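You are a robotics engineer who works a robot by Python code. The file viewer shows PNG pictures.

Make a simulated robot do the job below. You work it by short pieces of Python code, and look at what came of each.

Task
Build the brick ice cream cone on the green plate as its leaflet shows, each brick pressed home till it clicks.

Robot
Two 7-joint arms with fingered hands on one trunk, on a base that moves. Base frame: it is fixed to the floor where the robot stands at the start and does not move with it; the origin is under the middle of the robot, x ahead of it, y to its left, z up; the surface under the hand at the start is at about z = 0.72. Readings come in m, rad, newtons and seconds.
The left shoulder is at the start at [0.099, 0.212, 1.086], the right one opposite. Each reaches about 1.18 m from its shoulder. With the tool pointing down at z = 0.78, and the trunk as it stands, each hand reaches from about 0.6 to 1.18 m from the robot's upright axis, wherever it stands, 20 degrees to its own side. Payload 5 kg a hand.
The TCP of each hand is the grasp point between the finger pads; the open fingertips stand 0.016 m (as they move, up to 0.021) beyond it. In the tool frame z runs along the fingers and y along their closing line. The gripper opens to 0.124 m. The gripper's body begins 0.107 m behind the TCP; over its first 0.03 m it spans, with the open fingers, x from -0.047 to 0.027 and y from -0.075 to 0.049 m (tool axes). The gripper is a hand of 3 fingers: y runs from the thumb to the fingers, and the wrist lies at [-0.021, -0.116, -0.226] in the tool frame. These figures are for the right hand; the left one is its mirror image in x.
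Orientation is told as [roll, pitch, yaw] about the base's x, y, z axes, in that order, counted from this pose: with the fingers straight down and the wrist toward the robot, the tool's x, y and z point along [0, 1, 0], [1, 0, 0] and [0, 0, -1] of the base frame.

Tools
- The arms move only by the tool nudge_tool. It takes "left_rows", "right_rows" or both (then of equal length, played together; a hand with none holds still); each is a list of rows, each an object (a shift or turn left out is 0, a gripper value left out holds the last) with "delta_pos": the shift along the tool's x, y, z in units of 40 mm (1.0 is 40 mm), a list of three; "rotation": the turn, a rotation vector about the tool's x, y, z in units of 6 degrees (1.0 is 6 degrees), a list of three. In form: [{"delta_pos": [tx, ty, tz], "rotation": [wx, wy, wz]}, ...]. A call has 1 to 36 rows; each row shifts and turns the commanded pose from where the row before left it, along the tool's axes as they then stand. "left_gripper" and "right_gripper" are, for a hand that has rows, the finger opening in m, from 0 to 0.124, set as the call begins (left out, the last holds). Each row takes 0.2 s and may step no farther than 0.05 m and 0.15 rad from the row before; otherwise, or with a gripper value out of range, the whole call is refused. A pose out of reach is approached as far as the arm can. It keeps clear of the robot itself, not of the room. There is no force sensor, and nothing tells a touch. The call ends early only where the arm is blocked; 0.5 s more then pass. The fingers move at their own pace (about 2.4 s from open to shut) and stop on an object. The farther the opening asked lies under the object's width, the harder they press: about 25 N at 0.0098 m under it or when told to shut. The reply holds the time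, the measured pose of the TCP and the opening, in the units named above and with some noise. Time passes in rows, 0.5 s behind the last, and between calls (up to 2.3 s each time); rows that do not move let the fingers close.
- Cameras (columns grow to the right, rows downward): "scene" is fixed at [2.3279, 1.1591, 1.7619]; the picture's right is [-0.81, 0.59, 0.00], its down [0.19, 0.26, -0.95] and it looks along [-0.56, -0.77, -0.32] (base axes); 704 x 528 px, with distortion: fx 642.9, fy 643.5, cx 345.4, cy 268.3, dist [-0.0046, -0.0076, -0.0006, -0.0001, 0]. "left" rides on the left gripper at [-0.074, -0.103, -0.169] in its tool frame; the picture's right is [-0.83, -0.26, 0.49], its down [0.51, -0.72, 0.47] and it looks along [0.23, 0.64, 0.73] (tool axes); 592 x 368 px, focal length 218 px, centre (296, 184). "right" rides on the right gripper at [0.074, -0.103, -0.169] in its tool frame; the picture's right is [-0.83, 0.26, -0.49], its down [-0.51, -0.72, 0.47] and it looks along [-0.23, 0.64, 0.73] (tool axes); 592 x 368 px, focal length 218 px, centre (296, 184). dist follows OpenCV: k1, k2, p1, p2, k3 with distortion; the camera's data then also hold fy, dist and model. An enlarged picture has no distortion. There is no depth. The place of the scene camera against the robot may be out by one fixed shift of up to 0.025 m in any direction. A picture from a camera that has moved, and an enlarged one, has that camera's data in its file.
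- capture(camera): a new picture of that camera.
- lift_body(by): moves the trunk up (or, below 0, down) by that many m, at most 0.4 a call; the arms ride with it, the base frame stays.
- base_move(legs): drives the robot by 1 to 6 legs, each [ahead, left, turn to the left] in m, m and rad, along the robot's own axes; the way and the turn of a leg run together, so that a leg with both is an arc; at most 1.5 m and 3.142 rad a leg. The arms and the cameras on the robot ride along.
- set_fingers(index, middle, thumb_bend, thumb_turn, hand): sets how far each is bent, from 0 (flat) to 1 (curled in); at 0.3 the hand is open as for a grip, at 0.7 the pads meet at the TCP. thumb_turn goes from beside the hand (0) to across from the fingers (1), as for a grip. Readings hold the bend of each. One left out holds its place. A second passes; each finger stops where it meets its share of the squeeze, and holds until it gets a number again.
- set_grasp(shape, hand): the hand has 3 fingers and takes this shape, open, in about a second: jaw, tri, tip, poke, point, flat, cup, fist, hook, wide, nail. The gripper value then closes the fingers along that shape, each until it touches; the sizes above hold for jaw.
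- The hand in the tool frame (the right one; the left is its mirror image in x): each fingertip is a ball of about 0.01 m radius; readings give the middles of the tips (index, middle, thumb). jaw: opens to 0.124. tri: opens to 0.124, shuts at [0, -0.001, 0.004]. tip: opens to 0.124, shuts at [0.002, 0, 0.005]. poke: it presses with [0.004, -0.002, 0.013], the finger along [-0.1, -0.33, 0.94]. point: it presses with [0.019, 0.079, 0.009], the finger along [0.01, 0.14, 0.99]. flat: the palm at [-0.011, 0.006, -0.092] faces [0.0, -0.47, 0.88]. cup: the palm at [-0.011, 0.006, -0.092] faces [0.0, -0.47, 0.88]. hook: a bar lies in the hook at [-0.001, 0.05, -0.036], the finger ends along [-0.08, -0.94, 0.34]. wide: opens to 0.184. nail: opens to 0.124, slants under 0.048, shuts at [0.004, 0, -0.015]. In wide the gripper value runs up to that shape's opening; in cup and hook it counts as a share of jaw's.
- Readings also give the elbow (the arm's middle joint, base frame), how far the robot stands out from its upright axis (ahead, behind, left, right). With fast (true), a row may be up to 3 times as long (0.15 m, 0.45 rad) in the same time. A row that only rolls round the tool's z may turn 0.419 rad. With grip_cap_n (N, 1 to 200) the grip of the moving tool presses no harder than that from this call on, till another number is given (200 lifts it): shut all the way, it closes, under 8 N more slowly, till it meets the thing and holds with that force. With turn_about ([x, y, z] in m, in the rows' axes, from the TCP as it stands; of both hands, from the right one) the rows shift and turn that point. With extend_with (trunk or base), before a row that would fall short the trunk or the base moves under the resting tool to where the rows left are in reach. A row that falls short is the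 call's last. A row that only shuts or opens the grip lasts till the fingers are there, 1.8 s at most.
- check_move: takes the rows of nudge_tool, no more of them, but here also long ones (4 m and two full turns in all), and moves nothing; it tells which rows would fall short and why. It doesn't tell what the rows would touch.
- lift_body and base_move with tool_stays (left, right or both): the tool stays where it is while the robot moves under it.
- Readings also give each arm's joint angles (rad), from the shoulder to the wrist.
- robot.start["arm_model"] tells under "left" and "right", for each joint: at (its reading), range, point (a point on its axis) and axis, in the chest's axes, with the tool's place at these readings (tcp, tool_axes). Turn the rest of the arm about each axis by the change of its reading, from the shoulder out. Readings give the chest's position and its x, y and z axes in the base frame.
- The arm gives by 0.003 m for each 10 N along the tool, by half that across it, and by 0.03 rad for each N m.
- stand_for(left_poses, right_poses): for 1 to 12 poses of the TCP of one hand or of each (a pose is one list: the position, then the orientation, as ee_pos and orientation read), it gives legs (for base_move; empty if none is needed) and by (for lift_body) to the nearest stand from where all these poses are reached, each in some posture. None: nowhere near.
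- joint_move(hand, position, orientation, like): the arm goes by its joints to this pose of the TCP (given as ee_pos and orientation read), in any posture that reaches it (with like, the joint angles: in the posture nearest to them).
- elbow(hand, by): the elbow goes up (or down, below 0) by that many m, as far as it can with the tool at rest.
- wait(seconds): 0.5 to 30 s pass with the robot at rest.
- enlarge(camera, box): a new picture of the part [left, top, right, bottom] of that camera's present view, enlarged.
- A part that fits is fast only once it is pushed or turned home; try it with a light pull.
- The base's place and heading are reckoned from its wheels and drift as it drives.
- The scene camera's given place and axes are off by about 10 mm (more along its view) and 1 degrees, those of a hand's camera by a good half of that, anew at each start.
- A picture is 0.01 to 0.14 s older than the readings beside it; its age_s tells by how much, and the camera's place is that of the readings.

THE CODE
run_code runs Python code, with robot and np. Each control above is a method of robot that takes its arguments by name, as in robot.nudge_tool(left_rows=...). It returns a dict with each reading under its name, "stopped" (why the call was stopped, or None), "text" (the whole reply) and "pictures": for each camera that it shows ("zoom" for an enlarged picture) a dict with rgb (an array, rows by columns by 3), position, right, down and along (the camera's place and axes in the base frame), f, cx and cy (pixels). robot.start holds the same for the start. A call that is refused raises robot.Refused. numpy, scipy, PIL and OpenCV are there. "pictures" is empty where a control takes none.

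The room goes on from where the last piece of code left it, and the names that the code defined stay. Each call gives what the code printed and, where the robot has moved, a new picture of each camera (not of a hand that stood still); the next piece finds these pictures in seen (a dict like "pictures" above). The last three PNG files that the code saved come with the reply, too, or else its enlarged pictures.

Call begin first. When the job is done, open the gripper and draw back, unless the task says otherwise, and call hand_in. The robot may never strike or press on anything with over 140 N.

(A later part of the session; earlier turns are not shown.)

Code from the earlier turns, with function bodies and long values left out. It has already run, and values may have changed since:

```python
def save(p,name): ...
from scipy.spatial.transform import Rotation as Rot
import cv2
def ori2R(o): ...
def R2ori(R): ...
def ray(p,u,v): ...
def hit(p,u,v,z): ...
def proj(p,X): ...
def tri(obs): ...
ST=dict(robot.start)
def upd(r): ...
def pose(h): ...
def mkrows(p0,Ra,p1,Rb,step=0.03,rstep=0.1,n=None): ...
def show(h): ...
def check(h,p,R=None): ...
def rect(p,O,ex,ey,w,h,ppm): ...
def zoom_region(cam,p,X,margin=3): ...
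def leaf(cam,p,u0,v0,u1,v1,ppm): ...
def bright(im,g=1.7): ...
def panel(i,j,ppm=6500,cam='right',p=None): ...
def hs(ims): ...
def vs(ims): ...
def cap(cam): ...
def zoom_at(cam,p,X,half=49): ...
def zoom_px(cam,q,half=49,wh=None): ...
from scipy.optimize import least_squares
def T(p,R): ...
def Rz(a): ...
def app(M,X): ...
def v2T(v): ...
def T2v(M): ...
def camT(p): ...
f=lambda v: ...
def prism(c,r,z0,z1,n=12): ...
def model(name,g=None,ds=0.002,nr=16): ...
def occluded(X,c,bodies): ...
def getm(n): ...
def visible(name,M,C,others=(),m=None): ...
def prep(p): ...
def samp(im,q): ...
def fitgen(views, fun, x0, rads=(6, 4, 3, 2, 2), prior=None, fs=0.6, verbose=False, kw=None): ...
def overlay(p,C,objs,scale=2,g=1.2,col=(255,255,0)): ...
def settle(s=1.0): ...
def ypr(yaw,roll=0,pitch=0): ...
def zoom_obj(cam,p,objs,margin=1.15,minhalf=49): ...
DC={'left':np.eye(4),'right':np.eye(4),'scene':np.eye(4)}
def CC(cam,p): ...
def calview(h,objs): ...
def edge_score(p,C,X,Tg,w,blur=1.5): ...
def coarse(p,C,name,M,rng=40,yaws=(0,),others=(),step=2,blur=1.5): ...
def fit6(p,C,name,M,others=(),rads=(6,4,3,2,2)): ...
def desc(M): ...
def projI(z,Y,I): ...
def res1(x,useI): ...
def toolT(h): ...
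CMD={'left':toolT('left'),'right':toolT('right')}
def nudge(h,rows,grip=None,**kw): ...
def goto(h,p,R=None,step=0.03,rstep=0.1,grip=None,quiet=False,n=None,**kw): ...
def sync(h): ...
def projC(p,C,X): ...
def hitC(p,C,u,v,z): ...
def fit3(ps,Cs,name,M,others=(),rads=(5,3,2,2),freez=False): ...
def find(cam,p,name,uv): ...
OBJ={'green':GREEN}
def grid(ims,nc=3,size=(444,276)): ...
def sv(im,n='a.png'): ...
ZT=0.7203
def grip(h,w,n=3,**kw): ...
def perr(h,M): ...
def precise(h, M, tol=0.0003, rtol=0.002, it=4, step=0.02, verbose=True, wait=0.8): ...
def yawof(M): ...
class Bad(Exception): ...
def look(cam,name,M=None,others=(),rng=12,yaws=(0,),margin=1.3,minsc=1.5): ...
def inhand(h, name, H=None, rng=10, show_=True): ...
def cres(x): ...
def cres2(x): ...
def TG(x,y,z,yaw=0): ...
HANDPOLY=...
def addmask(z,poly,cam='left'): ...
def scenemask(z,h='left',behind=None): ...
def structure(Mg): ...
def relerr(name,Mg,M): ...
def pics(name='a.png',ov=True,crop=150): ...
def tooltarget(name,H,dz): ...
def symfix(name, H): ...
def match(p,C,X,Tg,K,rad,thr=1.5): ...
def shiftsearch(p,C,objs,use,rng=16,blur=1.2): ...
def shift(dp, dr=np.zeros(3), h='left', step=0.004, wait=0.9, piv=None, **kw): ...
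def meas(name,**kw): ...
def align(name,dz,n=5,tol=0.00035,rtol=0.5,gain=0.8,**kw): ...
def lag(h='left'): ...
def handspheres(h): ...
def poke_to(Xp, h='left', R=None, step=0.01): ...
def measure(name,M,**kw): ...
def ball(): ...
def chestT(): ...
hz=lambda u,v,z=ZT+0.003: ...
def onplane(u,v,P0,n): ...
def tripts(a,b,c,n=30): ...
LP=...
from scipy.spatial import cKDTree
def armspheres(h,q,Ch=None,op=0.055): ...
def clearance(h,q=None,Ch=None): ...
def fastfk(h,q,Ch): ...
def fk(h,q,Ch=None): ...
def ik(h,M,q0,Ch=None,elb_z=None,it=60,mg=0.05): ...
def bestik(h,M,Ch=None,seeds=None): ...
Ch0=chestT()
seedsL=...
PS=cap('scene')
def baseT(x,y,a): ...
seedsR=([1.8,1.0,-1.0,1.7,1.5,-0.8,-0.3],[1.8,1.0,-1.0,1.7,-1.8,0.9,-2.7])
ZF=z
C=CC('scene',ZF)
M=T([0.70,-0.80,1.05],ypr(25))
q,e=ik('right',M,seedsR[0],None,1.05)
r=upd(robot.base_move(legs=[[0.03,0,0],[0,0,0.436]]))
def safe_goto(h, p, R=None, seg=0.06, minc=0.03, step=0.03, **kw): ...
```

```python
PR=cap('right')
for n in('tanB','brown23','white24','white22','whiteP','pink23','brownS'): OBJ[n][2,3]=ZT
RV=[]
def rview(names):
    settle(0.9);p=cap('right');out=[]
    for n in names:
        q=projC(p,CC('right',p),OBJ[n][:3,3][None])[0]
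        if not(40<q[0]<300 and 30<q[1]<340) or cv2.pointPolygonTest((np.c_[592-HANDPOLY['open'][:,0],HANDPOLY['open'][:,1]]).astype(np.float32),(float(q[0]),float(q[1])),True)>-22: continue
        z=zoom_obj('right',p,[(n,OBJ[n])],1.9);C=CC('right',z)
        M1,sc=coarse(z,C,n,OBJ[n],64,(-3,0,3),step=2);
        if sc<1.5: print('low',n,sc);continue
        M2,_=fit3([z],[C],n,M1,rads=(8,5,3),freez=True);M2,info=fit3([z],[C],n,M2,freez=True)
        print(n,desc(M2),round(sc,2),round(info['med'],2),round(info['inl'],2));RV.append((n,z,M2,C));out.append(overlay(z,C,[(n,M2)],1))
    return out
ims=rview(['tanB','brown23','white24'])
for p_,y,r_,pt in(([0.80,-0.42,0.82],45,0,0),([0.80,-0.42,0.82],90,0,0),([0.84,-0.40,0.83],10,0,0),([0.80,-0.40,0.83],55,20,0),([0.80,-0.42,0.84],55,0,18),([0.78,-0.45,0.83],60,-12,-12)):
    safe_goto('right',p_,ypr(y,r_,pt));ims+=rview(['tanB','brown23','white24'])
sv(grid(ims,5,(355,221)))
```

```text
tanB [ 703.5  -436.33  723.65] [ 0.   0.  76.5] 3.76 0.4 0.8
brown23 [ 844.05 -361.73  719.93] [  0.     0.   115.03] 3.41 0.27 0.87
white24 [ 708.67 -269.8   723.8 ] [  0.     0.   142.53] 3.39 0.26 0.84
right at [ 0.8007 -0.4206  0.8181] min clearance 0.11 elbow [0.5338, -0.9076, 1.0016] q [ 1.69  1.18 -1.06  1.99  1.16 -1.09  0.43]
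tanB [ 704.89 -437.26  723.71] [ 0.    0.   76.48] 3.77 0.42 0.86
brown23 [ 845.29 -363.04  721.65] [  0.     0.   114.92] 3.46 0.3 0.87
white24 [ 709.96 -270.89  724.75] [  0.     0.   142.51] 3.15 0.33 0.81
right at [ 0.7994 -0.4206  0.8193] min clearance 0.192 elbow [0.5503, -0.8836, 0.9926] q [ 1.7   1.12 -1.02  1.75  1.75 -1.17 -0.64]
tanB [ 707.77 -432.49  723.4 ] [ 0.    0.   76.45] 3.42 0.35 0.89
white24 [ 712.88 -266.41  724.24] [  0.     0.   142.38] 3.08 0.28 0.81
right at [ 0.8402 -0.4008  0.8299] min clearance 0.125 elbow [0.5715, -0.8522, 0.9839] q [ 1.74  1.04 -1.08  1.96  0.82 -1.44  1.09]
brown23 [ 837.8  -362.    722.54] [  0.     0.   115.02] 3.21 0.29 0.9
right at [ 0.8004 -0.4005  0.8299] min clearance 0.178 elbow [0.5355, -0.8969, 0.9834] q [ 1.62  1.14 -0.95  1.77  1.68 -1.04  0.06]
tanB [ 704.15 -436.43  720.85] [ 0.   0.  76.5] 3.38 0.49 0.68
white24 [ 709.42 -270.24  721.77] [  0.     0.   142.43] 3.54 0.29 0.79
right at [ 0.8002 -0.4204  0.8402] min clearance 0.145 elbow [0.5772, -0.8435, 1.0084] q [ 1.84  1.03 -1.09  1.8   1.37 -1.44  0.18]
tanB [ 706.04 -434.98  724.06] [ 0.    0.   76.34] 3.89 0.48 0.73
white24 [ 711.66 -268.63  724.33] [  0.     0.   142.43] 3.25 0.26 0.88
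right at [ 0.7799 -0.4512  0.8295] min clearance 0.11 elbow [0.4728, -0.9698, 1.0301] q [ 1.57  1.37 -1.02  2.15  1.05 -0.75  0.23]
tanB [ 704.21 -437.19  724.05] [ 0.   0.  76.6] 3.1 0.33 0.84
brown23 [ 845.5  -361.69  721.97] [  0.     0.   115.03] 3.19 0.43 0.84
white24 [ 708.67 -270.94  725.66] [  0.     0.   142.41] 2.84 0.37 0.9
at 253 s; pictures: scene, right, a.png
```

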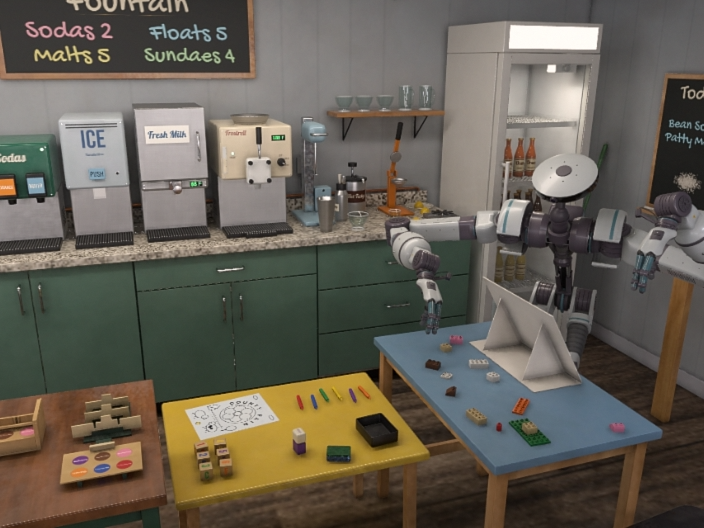

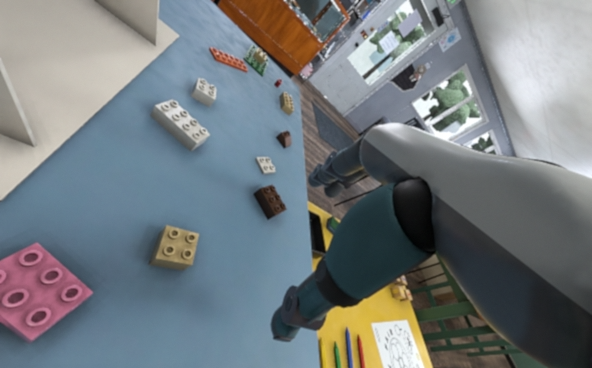

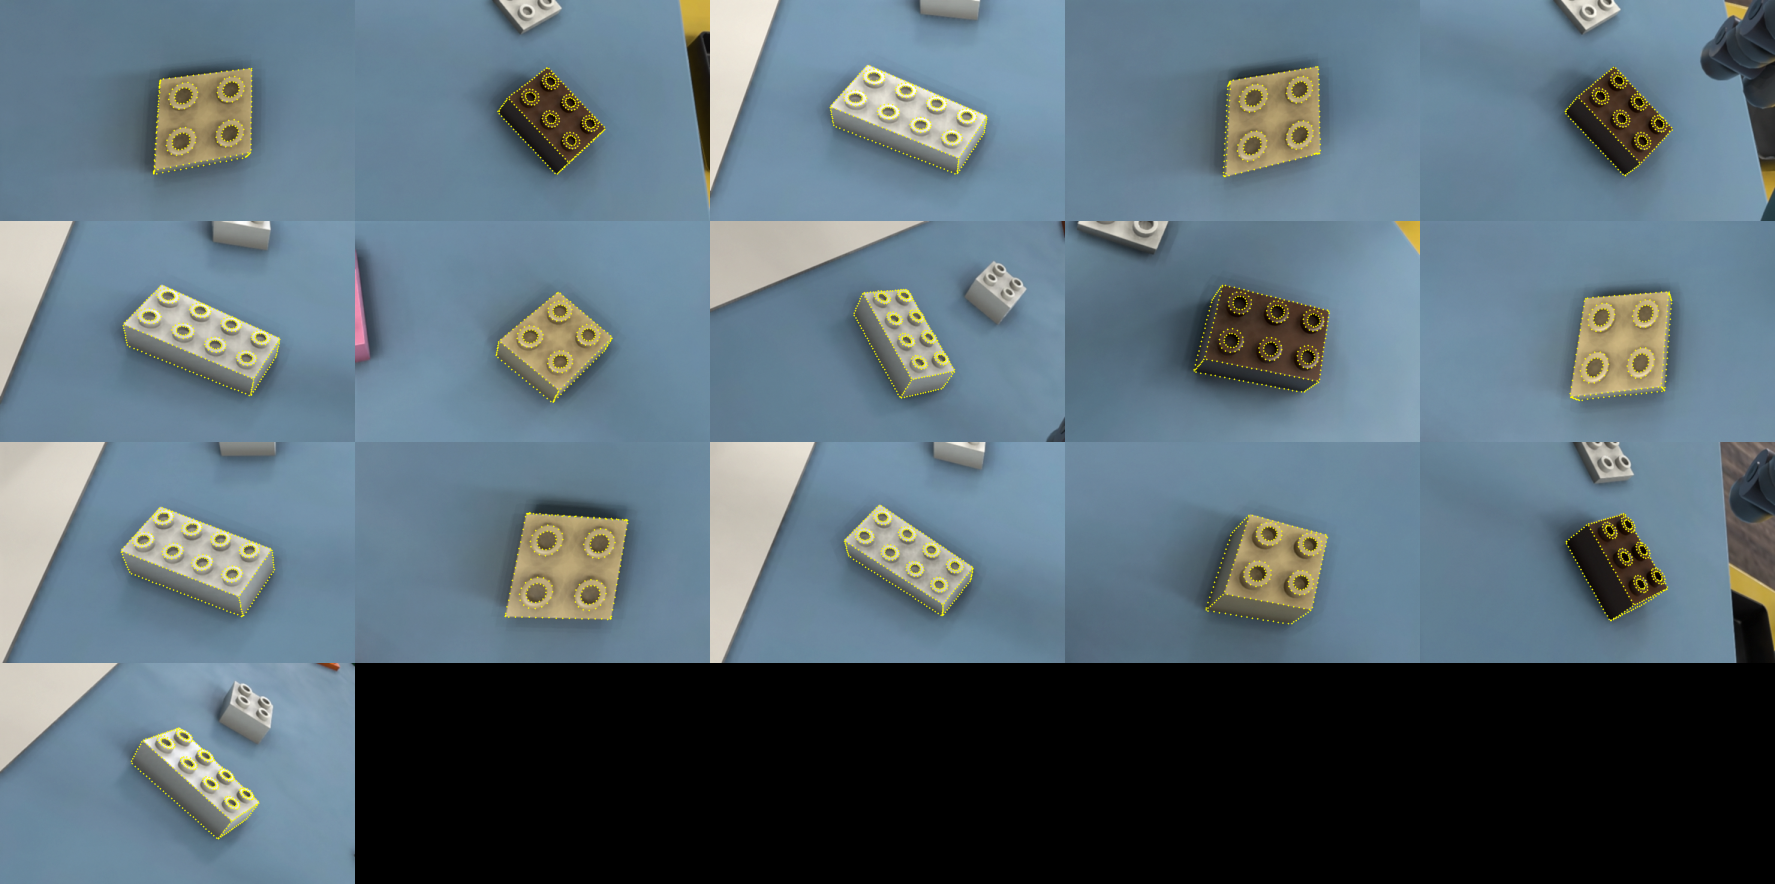

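```python
nm=['tanB','brown23','white24']
def her(x):
    D=v2T(x[:6]);out=[]
    for n,z,M,C in RV:
        i=nm.index(n);c=app(M,[0,0,0.019]);Y=app(np.linalg.inv(C),c);e=app(camT(z)@D,Y)-np.r_[x[6+2*i:8+2*i],ZT+0.019]
        d=(c-C[:3,3])/np.linalg.norm(c-C[:3,3]);e=e-0.5*d*(e@d);out.append(e*1000)
    return np.r_[np.concatenate(out),x[:3]/0.006*0.5,x[3:6]/0.01*0.5]
s=least_squares(her,np.r_[np.zeros(6),np.concatenate([OBJ[n][:2,3] for n in nm])]);print(desc(v2T(s.x[:6])),s.x[6:],s.fun[:-6].std())
DC['right']=v2T(s.x[:6])
old={n:OBJ[n].copy() for n in OBJ}
safe_goto('right',[0.81,-0.42,0.88],ypr(50));settle();ims=[]
for n in('tanB','brown23','white24','white22','whiteP','brownS','orange','tan24'):
    try:
        M_,im=look('right',n,rng=60,yaws=(-3,0,3),margin=2.0);print('    shift',((M_-old[n])[:2,3]*1000).round(1));ims.append(im)
        OBJ[n+('_R' if n in('orange','tan24') else '')]=M_
    except Bad as e: print(e)
sv(grid(ims,4))
```

```text
[-9.02 -4.89  1.16] [ 0.11  0.4  -0.86] [ 0.7011 -0.4306  0.8405 -0.3554  0.7048 -0.2641] 0.5316958084184127
right at [ 0.8087 -0.4212  0.8813] min clearance 0.137 elbow [0.5401, -0.8991, 1.0175] q [ 1.78  1.18 -1.01  1.94  1.31 -1.15  0.28]
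tanB [ 702.31 -431.41  720.3 ] [ 0.    0.   77.15] 3.79 253 0.36 0.92 | z-free [ 702.3 -431.4  720.8] 0.36
    shift [ 5.5 -2.1]
brown23 [ 840.87 -356.19  720.3 ] [  0.     0.   115.86] 3.57 318 0.21 0.84 | z-free [ 841.6 -355.8  718.9] 0.24
    shift [ 4.6 -1.7]
white24 [ 705.7  -265.16  720.3 ] [  0.     0.   143.45] 3.28 420 0.34 0.85 | z-free [ 705.8 -264.4  719. ] 0.22
    shift [ 4.8 -3.3]
white22 [ 740.15 -169.1   720.3 ] [ 0.    0.   82.16] 3.52 240 0.32 0.84 | z-free [ 740.2 -168.8  720. ] 0.31
    shift [ 4.  -3.9]
whiteP [ 853.93 -276.33  720.3 ] [ 0.    0.   21.46] 3.41 222 0.23 0.92 | z-free [ 853.2 -277.1  721.7] 0.24
    shift [ 4.2 -2. ]
brownS [ 928.48 -181.94  720.3 ] [  0.     0.   -52.04] 3.4 189 0.38 0.74 | z-free [ 930.2 -180.   718.1] 0.43
    shift [ 3.6 -1.9]
orange [810.31   7.26 720.3 ] [ 0.    0.   25.32] 2.66 552 0.47 0.78 | z-free [810.2   6.8 720.6] 0.45
    shift [  2.8 -12.9]
tan24 [979.81 -24.1  720.3 ] [ 0.    0.   79.25] 3.17 417 0.44 0.93 | z-free [978.1 -26.5 722.1] 0.41
    shift [  4.7 -12.1]
at 268 s; pictures: scene, right, a.png
```

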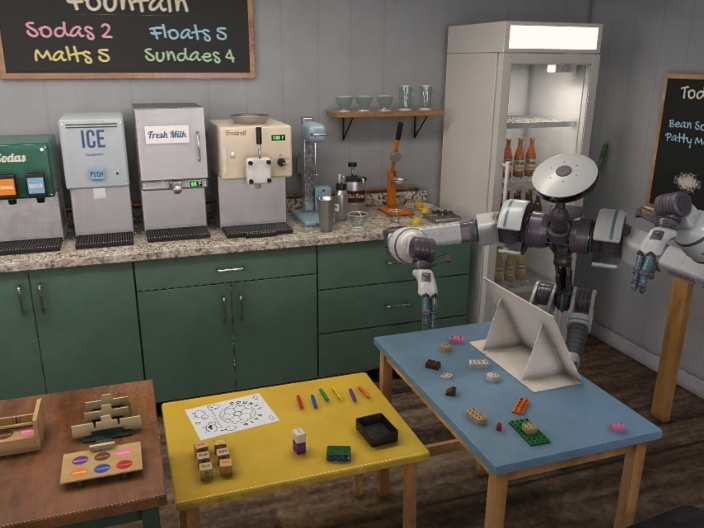

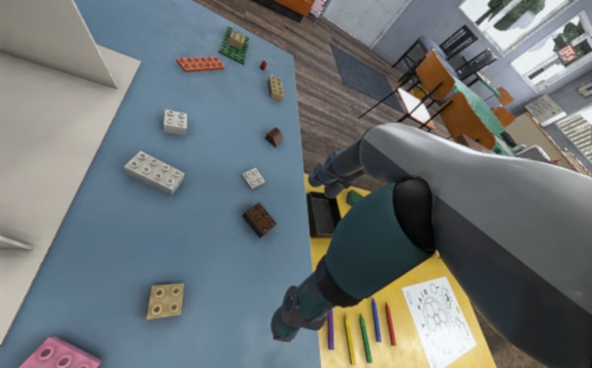

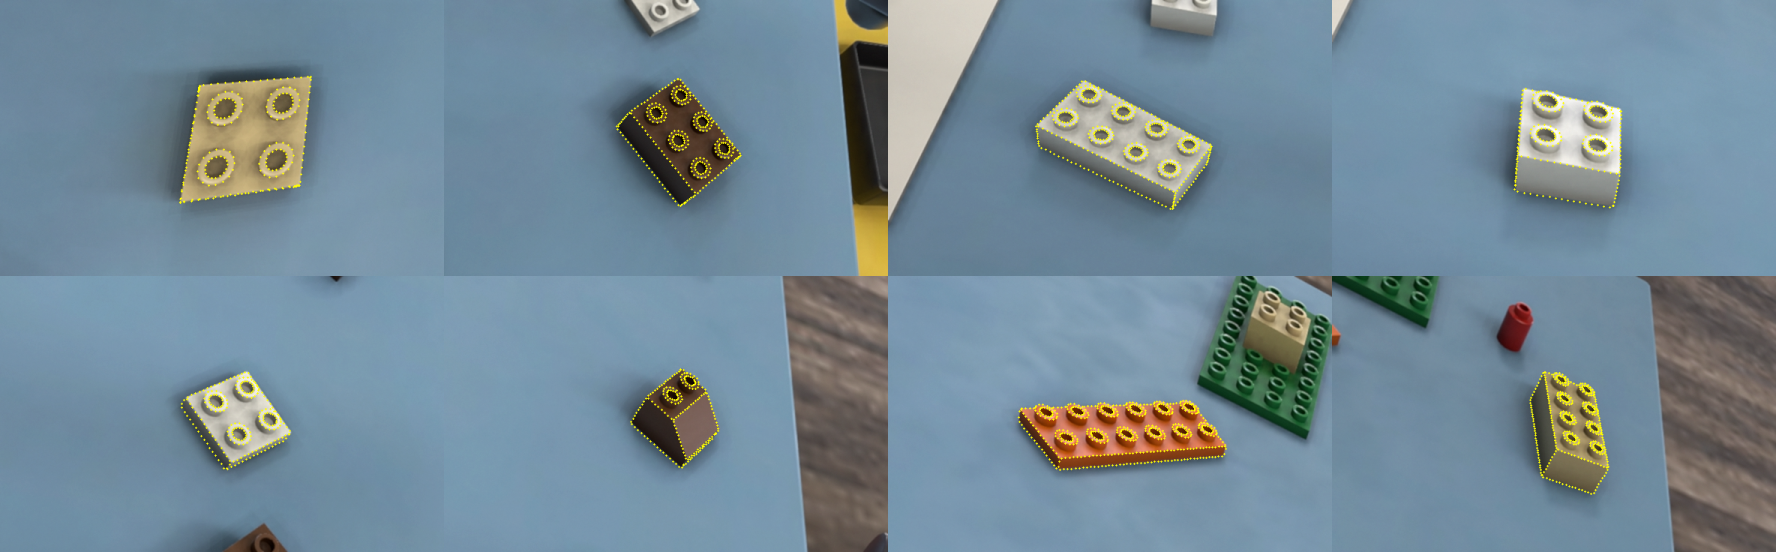

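```python
LP0=LP.copy();LT0=cKDTree(LP0);ODO=np.array([0.0035,-0.0125,0]);LT1=cKDTree(LP0+ODO)
ChR=chestT();qR=np.array(ST['right_joint angles'])
def cmap(h,Ch,q0,yaw,ez,xs=(0.78,0.83,0.88,0.93,0.98),ys=(0.0,-0.05,-0.10,-0.15,-0.20,-0.27)):
    for y in ys:
        row=[]
        for x in xs:
            q,e=ik(h,T([x,y,0.74],ypr(yaw)),q0,Ch,ez);row.append('%4d'%(1000*min(clearance(h,q,Ch).values())) if e<0.001 else '   x')
        print('  y=%.2f'%y,' '.join(row))
LT=LT1
for yaw in(110,70,20,0):
    print('right',yaw);cmap('right',ChR,qR,yaw,1.0)
LT=LT0
for b in((0,0,0),(0.1,0.12,-15)):
  for yaw in(-70,-20,0):
    print('left',b,yaw);cmap('left',baseT(*b)@Ch0,seedsL[2],yaw,0.95)
LT=LT1
```

```text
right 110
  y=0.00   30   -1  -49    x    x
  y=-0.05   45   50    9    x    x
  y=-0.10   50   90   60    0    x
  y=-0.15   64  111  100   58    x
  y=-0.20   78  125  137  100   22
  y=-0.27   97  145  181  150   97
right 70
  y=0.00   31   55   33   -2  -37
  y=-0.05   36   81   76   50    1
  y=-0.10   56   98  112   91   55
  y=-0.15   68  110  136  129   97
  y=-0.20   81  123  158  163  134
  y=-0.27   98  140  184  198  177
right 20
  y=0.00  -31   13   15   -6  -37
  y=-0.05  -19   27   58   43   16
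  y=-0.10   -6   41   80   83   62
  y=-0.15    8   55   95  107  102
  y=-0.20   22   69  110  127  134
  y=-0.27   41   88  129  153  167
right 0
  y=0.00  -52  -10  -17  -36  -51
  y=-0.05  -40    3   30   12  -15
  y=-0.10  -28   17   62   58   36
  y=-0.15  -15   31   78   88   78
  y=-0.20   -2   45   92  109  114
  y=-0.27   17   64  112  134  147
left (0, 0, 0) -70
  y=0.00   51   86  125  167  161
  y=-0.05   22   65  110  139  121
  y=-0.10   25   67   97  103   77
  y=-0.15   21   48   64   65   21
  y=-0.20   -2   20   31   24  -48
  y=-0.27  -31  -18  -17  -51    x
left (0, 0, 0) -20
  y=0.00    0   30   71  113  131
  y=-0.05  -37    8   53   81   97
  y=-0.10  -34   -4   27   51   63
  y=-0.15  -51  -22    3   22   27
  y=-0.20  -54  -41  -18   -7  -12
  y=-0.27  -60  -56  -52  -55  -67
left (0, 0, 0) 0
  y=0.00  -40   -2   44   81  101
  y=-0.05  -47   -7   25   52   68
  y=-0.10  -53  -28    2   24   35
  y=-0.15  -55  -43  -21   -4    0
  y=-0.20  -57  -53  -42  -34  -39
  y=-0.27  -57  -60  -62  -60  -68
left (0.1, 0.12, -15) -70
  y=0.00   51   86  125  167  210
  y=-0.05   22   65  110  154  200
  y=-0.10   25   67  110  154  196
  y=-0.15   32   80  122  150  168
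  y=-0.20   37   73  104  126  138
  y=-0.27   26   54   76   89   87
left (0.1, 0.12, -15) -20
  y=0.00    0   30   71  116  164
  y=-0.05  -37    8   57  106  150
  y=-0.10  -30   15   59   97  130
  y=-0.15  -21   13   49   82  110
  y=-0.20  -22    9   40   68   89
  y=-0.27  -23    1   22   41   51
left (0.1, 0.12, -15) 0
  y=0.00  -40   -2   44   93  142
  y=-0.05  -45   -2   45   90  126
  y=-0.10  -32    4   41   77  108
  y=-0.15  -30    0   33   63   88
  y=-0.20  -29   -2   24   48   65
  y=-0.27  -31  -11    5   19   24
at 268 s; pictures: none, as the robot has not moved
```

```python
def nearest_yaw(M,want,period):
    y=yawof(M)+90;return y+period*np.round((want-y)/period)
def over(h,name,want,period=180,off=(0,0),zh=0.075,shape='tri',op=0.052,roll=0):
    if ST[h+'_shape']!=shape: upd(robot.set_grasp(shape=shape,hand=h))
    M=OBJ[name];yw=nearest_yaw(M,want,period);c=app(M,[off[0],off[1],0])
    safe_goto(h,[c[0],c[1],ZT+zh],ypr(yw,roll));grip(h,op,2);settle(0.6)
    OBJ[name],im=look(h,name,rng=24,yaws=(-2,0,2),margin=1.5);return im
def down(h,name,want,period=180,off=(0,0),zg=0.018,roll=0,toff=(0,0,0)):
    ims=[]
    for z,it in((0.045,1),(zg,2)):
        M=OBJ[name];yw=nearest_yaw(M,want,period);R=ypr(yw,roll);c=app(M,[off[0],off[1],0])
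        Mt=T(np.r_[c[:2],ZT+z]-R@np.array(toff),R)
        q,e=ik(h,Mt,ST[h+'_joint angles'],mg=0);cl=clearance(h,q)
        if min(cl.values())<0.028 or e>0.002: raise Bad('near %s %s'%(cl,e))
        precise(h,Mt,it=it,step=0.01,verbose=False,wait=0.6)
        OBJ[name],im=look(h,name,rng=14);ims.append(im)
    H=np.linalg.inv(toolT(h))@OBJ[name];print('   in tool',desc(H),clearance(h));return H,ims
def take(h,name,H,w=0.025,lift=0.05,**kw):
    grip(h,w,4,**kw);settle(0.5);H1,im1=inhand(h,name,H,rng=18)
    goto(h,CMD[h][:3,3]+[0,0,lift],step=0.008,quiet=True);settle(0.6);H2,im2=inhand(h,name,H1);print('   opening',ST[h+'_opening'],'world',desc(toolT(h)@H2))
    return H2,[im1,im2]
def put(h,name,H,xy,yaw,roll=0,op=0.05):
    R=ypr(yaw,roll);Mw=T([0,0,0],R)@H
    # level the piece
    zax=Mw[:3,2];corr=Rot.from_rotvec(np.cross(zax,[0,0,1])).as_matrix();R=corr@R
    p=np.r_[xy,ZT]-R@H[:3,3]
    safe_goto(h,p+[0,0,0.055],R);settle(0.4);H,im=inhand(h,name,H);p=np.r_[xy,ZT]-R@H[:3,3]
    precise(h,T(p+[0,0,0.008],R),it=1,step=0.012,verbose=False,wait=0.5);precise(h,T(p+[0,0,-0.0005],R),it=1,step=0.003,verbose=False,wait=0.5)
    M=toolT(h)@H;OBJ[name]=T([M[0,3],M[1,3],ZT],Rz(np.radians(yawof(M))));print('   put z',round(M[2,3]-ZT,4),clearance(h))
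    grip(h,op,3);goto(h,CMD[h][:3,3]+[0,0,0.06],step=0.012,quiet=True);settle(0.5)
    OBJ[name],im2=look(h,name,rng=24,yaws=(-4,-2,0,2,4),margin=1.5);return [im,im2]
ims=[over('right','brownS',38,360,off=(-0.003,0),shape='tip')];print(yawof(OBJ['brownS']),ST['right_fingertips'])
H,i2=down('right','brownS',38,360,off=(-0.003,0),zg=0.0175);ims+=i2
sv(grid(ims,3,(592,368)))
```

```text
right at [ 0.9272 -0.1798  0.7944] min clearance 0.128 elbow [0.6357, -0.6534, 0.963] q [ 1.85  0.6  -1.15  1.4   0.94 -1.17  0.52]
brownS [ 928.04 -182.32  720.3 ] [  0.    0.  -52.2] 3.08 187 0.56 0.66 | z-free [ 927.8 -182.3  720.8] 0.59
-52.20399811197644 [[0.0005, 0.0358, 0.005], [-0.0128, -0.0047, -0.0563], [-0.0003, -0.0372, 0.0035]]
brownS [ 927.91 -183.06  720.3 ] [  0.    0.  -52.5] 3.07 169 0.45 0.72 | z-free [ 927.7 -183.1  720.7] 0.46
brownS [ 927.11 -182.08  720.3 ] [  0.     0.   -51.65] 3.27 193 0.69 0.53 | z-free [ 926.9 -182.1  720.6] 0.69
   in tool [-2.03 -1.12 16.9 ] [-179.89    0.12  179.24] {'upper': 0.15, 'fore': 0.127, 'wrist': 0.186, 'hand': 0.201, 'palm': 0.245, 'cam': 0.166, 'fing': 0.262, 'thumb': 0.222}
at 281 s; pictures: scene, right, a.png
```

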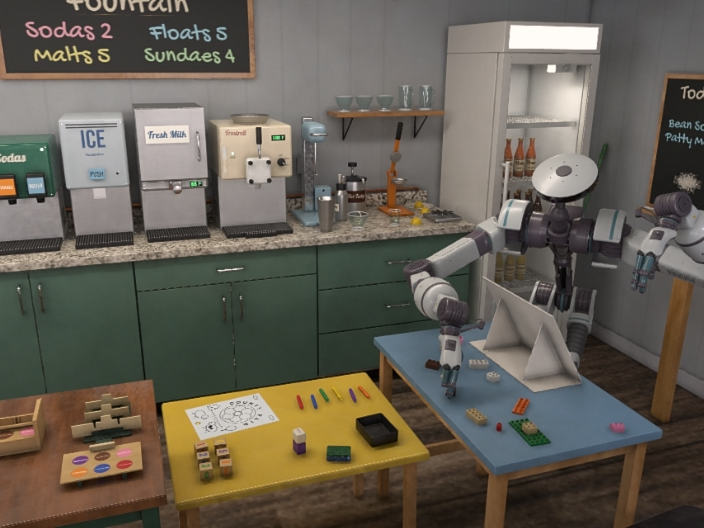

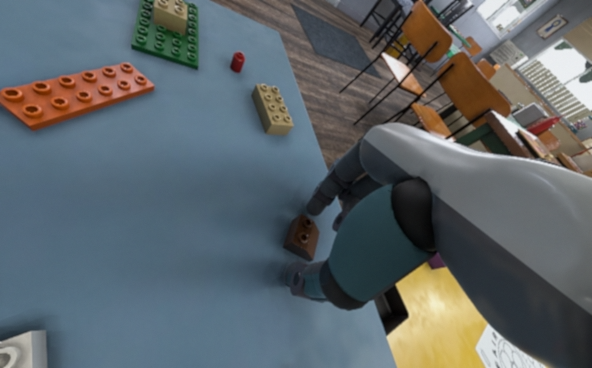

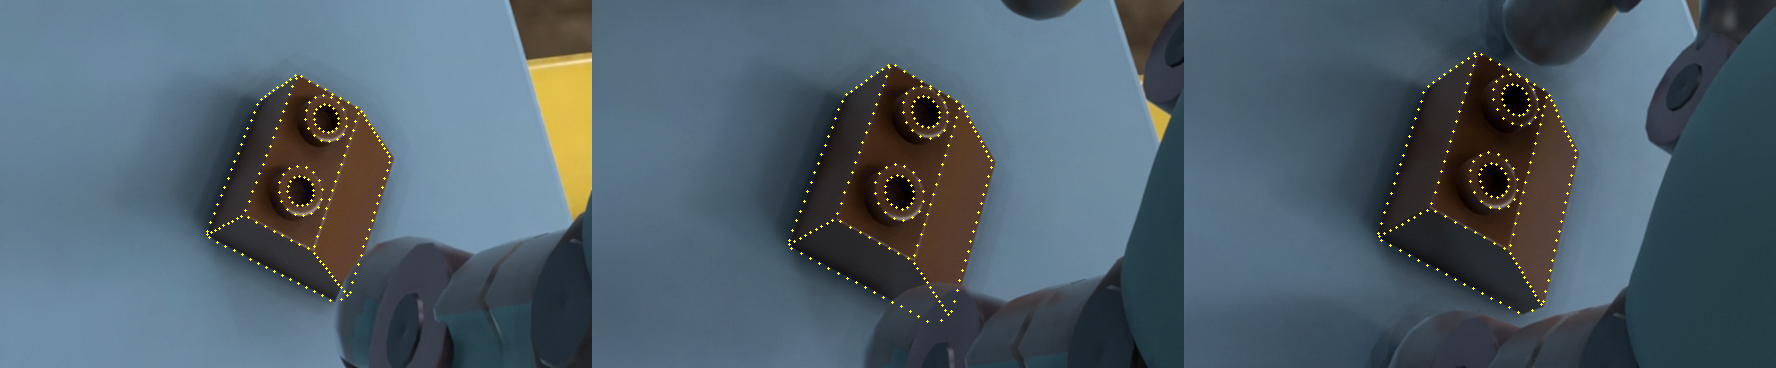

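```python
H,ims=take('right','brownS',H,w=0.026,lift=0.04)
ims.append(zoom_px('scene',projC(PS,CC('scene',PS),(toolT('right')[:3,3]-ODO)[None])[0],58)['rgb'])
sv(grid(ims,3,(592,400)))
```

```text
inhand brownS [-2.57 -2.3  16.74] [-0.49 -1.07 -0.77] sc 2.61 171 0.35 0.8 sd [0.14 0.19 0.26 0.13 0.08 0.11]
inhand brownS [-2.79  0.2  16.34] [ 0.5  -0.13  1.  ] sc 2.35 171 0.36 0.8 sd [0.1  0.17 0.23 0.12 0.07 0.1 ]
   opening 0.0296 world [ 928.62 -183.48  760.95] [ -0.03  -1.2  -51.87]
at 288 s; pictures: scene, right, a.png
```

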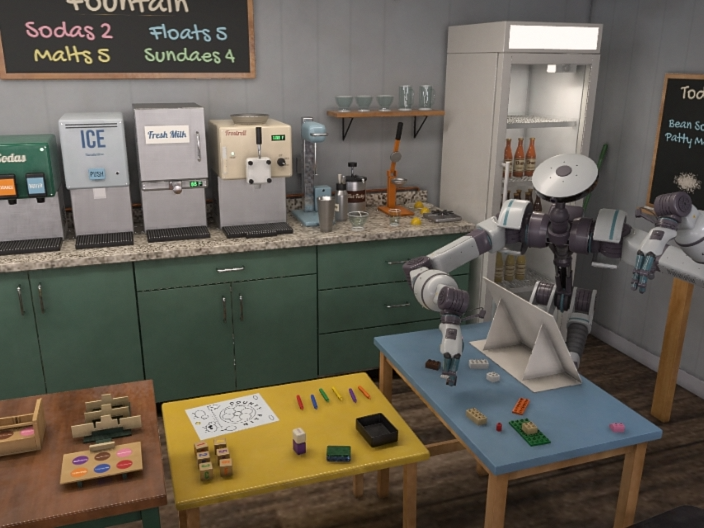

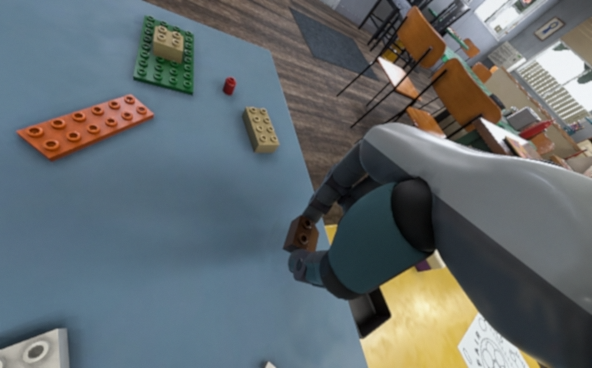

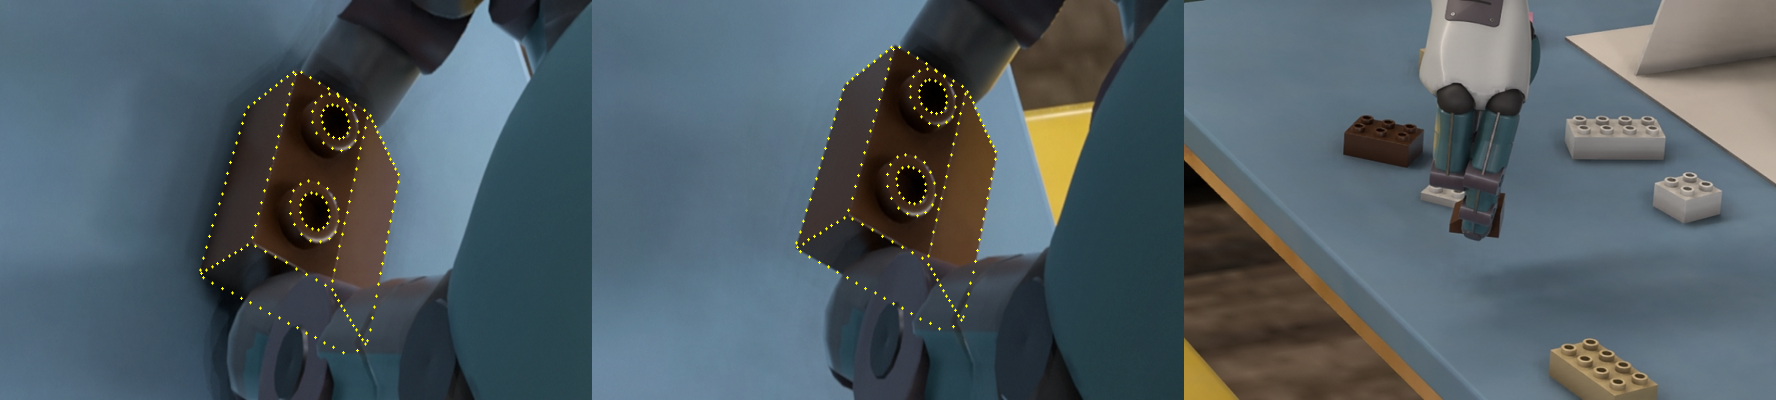

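```python
ims=put('right','brownS',H,[0.963,-0.145],-5)
safe_goto('right',[0.88,-0.28,0.84],ypr(45))
ims.append(over('right','tanB',77,90))
H,i2=down('right','tanB',77,90);ims+=i2
sv(grid(ims,3,(592,368)))
```

```text
right at [ 0.9596 -0.1429  0.7913] min clearance 0.07 elbow [0.6388, -0.5527, 0.9633] q [ 1.89  0.39 -1.17  1.21  0.6  -1.48  1.23]
Traceback (most recent call last):
  File "code51", line 2, in <module>
    ims=put('right','brownS',H,[0.963,-0.145],-5)
  File "code49", line 28, in put
    safe_goto(h,p+[0,0,0.055],R);settle(0.4);H,im=inhand(h,name,H);p=np.r_[xy,ZT]-R@H[:3,3]
                                 ~~~~~~^^^^^
  File "code14", line 2, in settle
    def settle(s=1.0): return upd(robot.wait(seconds=s))
                                  ~~~~~~~~~~^^^^^^^^^^^
Refused: 0.4 is not a number from 0.5 to 30
at 293 s; pictures: scene, right
```

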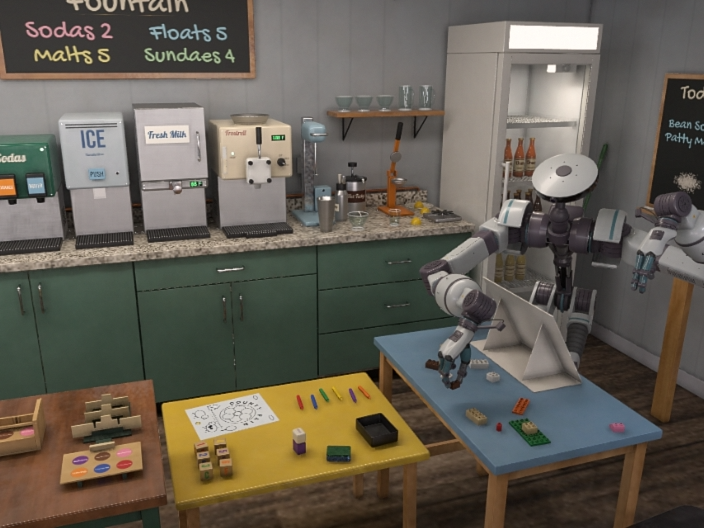

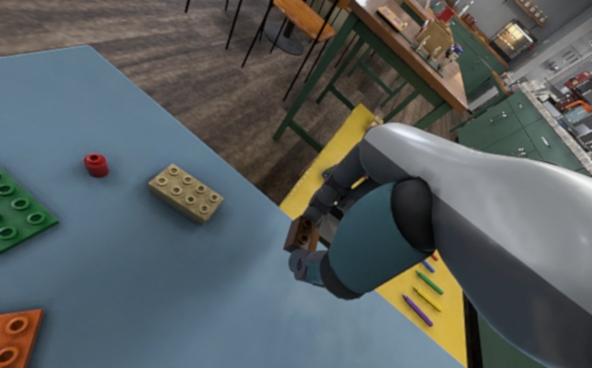

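```python
def settle(s=1.0): return upd(robot.wait(seconds=max(0.5,s)))
ims=put('right','brownS',H,[0.963,-0.145],-5)
safe_goto('right',[0.88,-0.28,0.84],ypr(45))
ims.append(over('right','tanB',77,90))
H,i2=down('right','tanB',77,90);ims+=i2
sv(grid(ims,3,(592,368)))
```

```text
right at [ 0.9597 -0.1428  0.7912] min clearance 0.069 elbow [0.6398, -0.5456, 0.9644] q [ 1.89  0.39 -1.17  1.21  0.6  -1.49  1.24]
inhand brownS [-2.25  1.24 16.49] [ 0.1  -0.14 -0.56] sc 2.7 173 0.48 0.75 sd [0.11 0.17 0.22 0.12 0.08 0.11]
   put z 0.0012 {'upper': 0.068, 'fore': 0.071, 'wrist': 0.152, 'hand': 0.167, 'palm': 0.246, 'cam': 0.191, 'fing': 0.302, 'thumb': 0.228}
brownS [ 961.29 -144.26  720.3 ] [  0.     0.   -93.93] 3.29 187 0.58 0.58 | z-free [ 961.5 -144.5  719.8] 0.55
right at [ 0.8787 -0.2813  0.8391] min clearance 0.139 elbow [0.6118, -0.7645, 0.9817] q [ 1.82  0.84 -1.09  1.68  1.09 -1.18  0.41]
right at [ 0.7014 -0.4316  0.7938] min clearance 0.078 elbow [0.5, -0.9464, 1.0117] q [ 1.59  1.29 -1.04  2.09  1.53 -0.96 -0.2 ]
tanB [ 702.42 -430.71  720.3 ] [ 0.    0.   77.12] 3.58 249 0.38 0.81 | z-free [ 701.8 -431.2  721.6] 0.4
tanB [ 701.25 -431.04  720.3 ] [ 0.    0.   77.04] 3.59 240 0.48 0.72 | z-free [ 701.1 -431.1  720.5] 0.48
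tanB [ 701.27 -430.44  720.3 ] [ 0.    0.   77.14] 3.5 239 0.62 0.63 | z-free [ 700.2 -431.3  722.1] 0.53
   in tool [-0.04  0.47 18.7 ] [-179.94   -0.06   89.63] {'upper': 0.318, 'fore': 0.154, 'wrist': 0.139, 'hand': 0.147, 'palm': 0.126, 'cam': 0.109, 'fing': 0.091, 'thumb': 0.106}
at 317 s; pictures: scene, right, a.png
```

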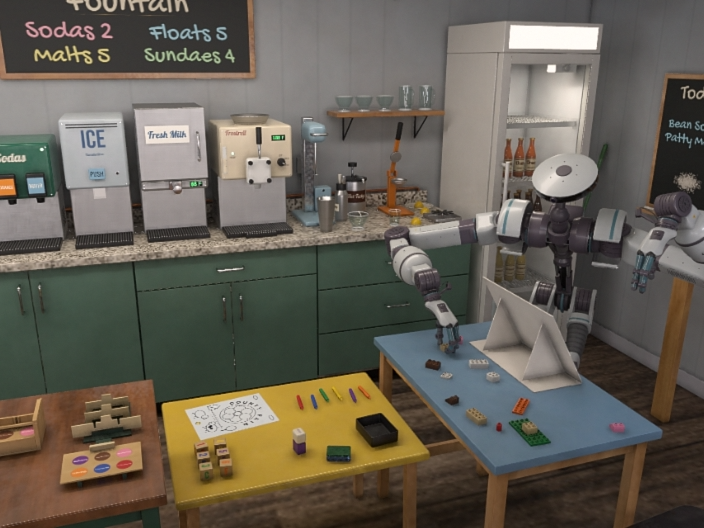

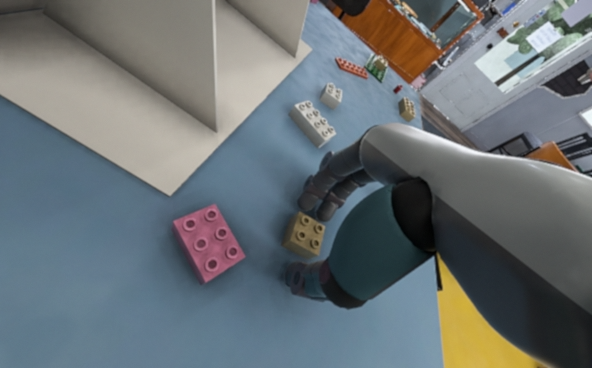

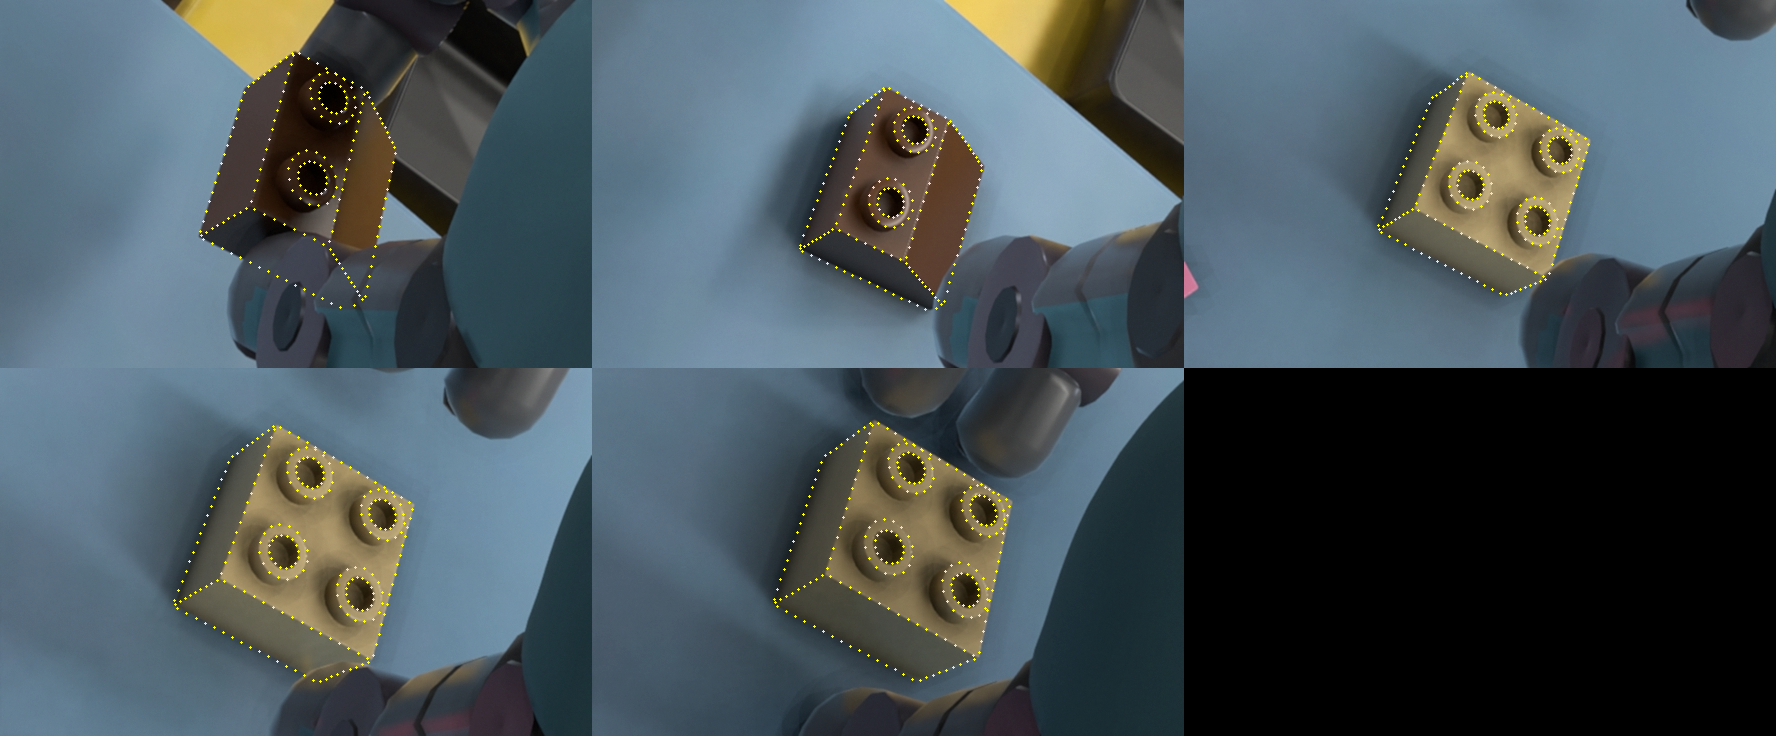

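```python
H,ims=take('right','tanB',H,w=0.026,lift=0.06)
safe_goto('right',[0.82,-0.30,0.81],ypr(90))
ims+=put('right','tanB',H,[0.835,-0.105],100)
safe_goto('right',[0.80,-0.33,0.82],ypr(75));safe_goto('right',[0.70,-0.45,0.80],ypr(60));settle()
OBJ['pink23'][:3,3]+=[0.005,-0.002,0]
OBJ['pink23'],im=look('right','pink23',rng=40,yaws=(-2,0,2),margin=1.6);ims.append(im)
for z in(0.80,0.77,0.74):
    M=T([*OBJ['pink23'][:2,3],z],ypr(nearest_yaw(OBJ['pink23'],44,180)));q,e=ik('right',M,ST['right_joint angles'],mg=0);print(z,e,q.round(2),clearance('right',q))
sv(grid(ims,3,(592,368)))
```

```text
inhand tanB [ 0.14 -2.57 17.62] [-1.04 -0.76  0.68] sc 2.65 215 0.34 0.86 sd [0.14 0.11 0.18 0.11 0.12 0.07]
inhand tanB [-0.94 -2.09 19.24] [-0.08  0.19 -0.03] sc 3.05 219 0.37 0.85 sd [0.13 0.1  0.17 0.11 0.11 0.08]
   opening 0.0283 world [ 701.76 -432.83  779.35] [-0.57 -1.12 76.49]
right at [ 0.8182 -0.3022  0.8096] min clearance 0.161 elbow [0.6025, -0.7851, 0.9647] q [ 1.76  0.88 -1.05  1.61  1.62 -1.18 -0.54]
right at [ 0.8327 -0.104   0.7947] min clearance 0.094 elbow [0.6435, -0.5816, 0.9615] q [ 1.88  0.45 -1.12  1.21  1.58 -1.24 -0.69]
inhand tanB [ 1.6  -0.09 21.73] [-0.3   1.47 -2.01] sc 1.15 131 0.66 0.53 sd [0.27 0.2  0.36 0.25 0.2  0.17]
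   put z -0.0003 {'upper': 0.093, 'fore': 0.098, 'wrist': 0.201, 'hand': 0.182, 'palm': 0.151, 'cam': 0.158, 'fing': 0.111, 'thumb': 0.157}
tanB [ 836.   -105.92  720.3 ] [  0.     0.   100.26] 3.47 245 0.41 0.78 | z-free [ 835.7 -106.4  721.4] 0.4
right at [ 0.8001 -0.3294  0.8179] min clearance 0.12 elbow [0.5781, -0.8294, 0.9775] q [ 1.75  0.99 -1.06  1.79  1.47 -1.11 -0.18]
right at [ 0.7018 -0.4526  0.7999] min clearance 0.071 elbow [0.4788, -0.9659, 1.0262] q [ 1.62  1.36 -1.08  2.18  1.31 -0.94  0.21]
pink23 [ 617.28 -457.57  720.3 ] [  0.     0.   133.73] 3.79 313 0.29 0.89 | z-free [ 617.3 -457.5  719.9] 0.3
0.8 1.733967571226796e-07 [ 1.58  1.43 -1.09  2.46  0.97 -1.06  0.8 ] {'upper': 0.329, 'fore': 0.095, 'wrist': 0.08, 'hand': 0.06, 'palm': 0.068, 'cam': 0.047, 'fing': 0.079, 'thumb': 0.084}
0.77 2.553711435840982e-07 [ 1.53  1.42 -1.12  2.45  0.89 -1.02  0.82] {'upper': 0.329, 'fore': 0.09, 'wrist': 0.075, 'hand': 0.07, 'palm': 0.08, 'cam': 0.045, 'fing': 0.058, 'thumb': 0.062}
0.74 3.7518885335787955e-07 [ 1.48  1.41 -1.16  2.43  0.81 -0.98  0.84] {'upper': 0.328, 'fore': 0.091, 'wrist': 0.076, 'hand': 0.079, 'palm': 0.092, 'cam': 0.045, 'fing': 0.043, 'thumb': 0.049}
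at 343 s; pictures: scene, right, a.png
```

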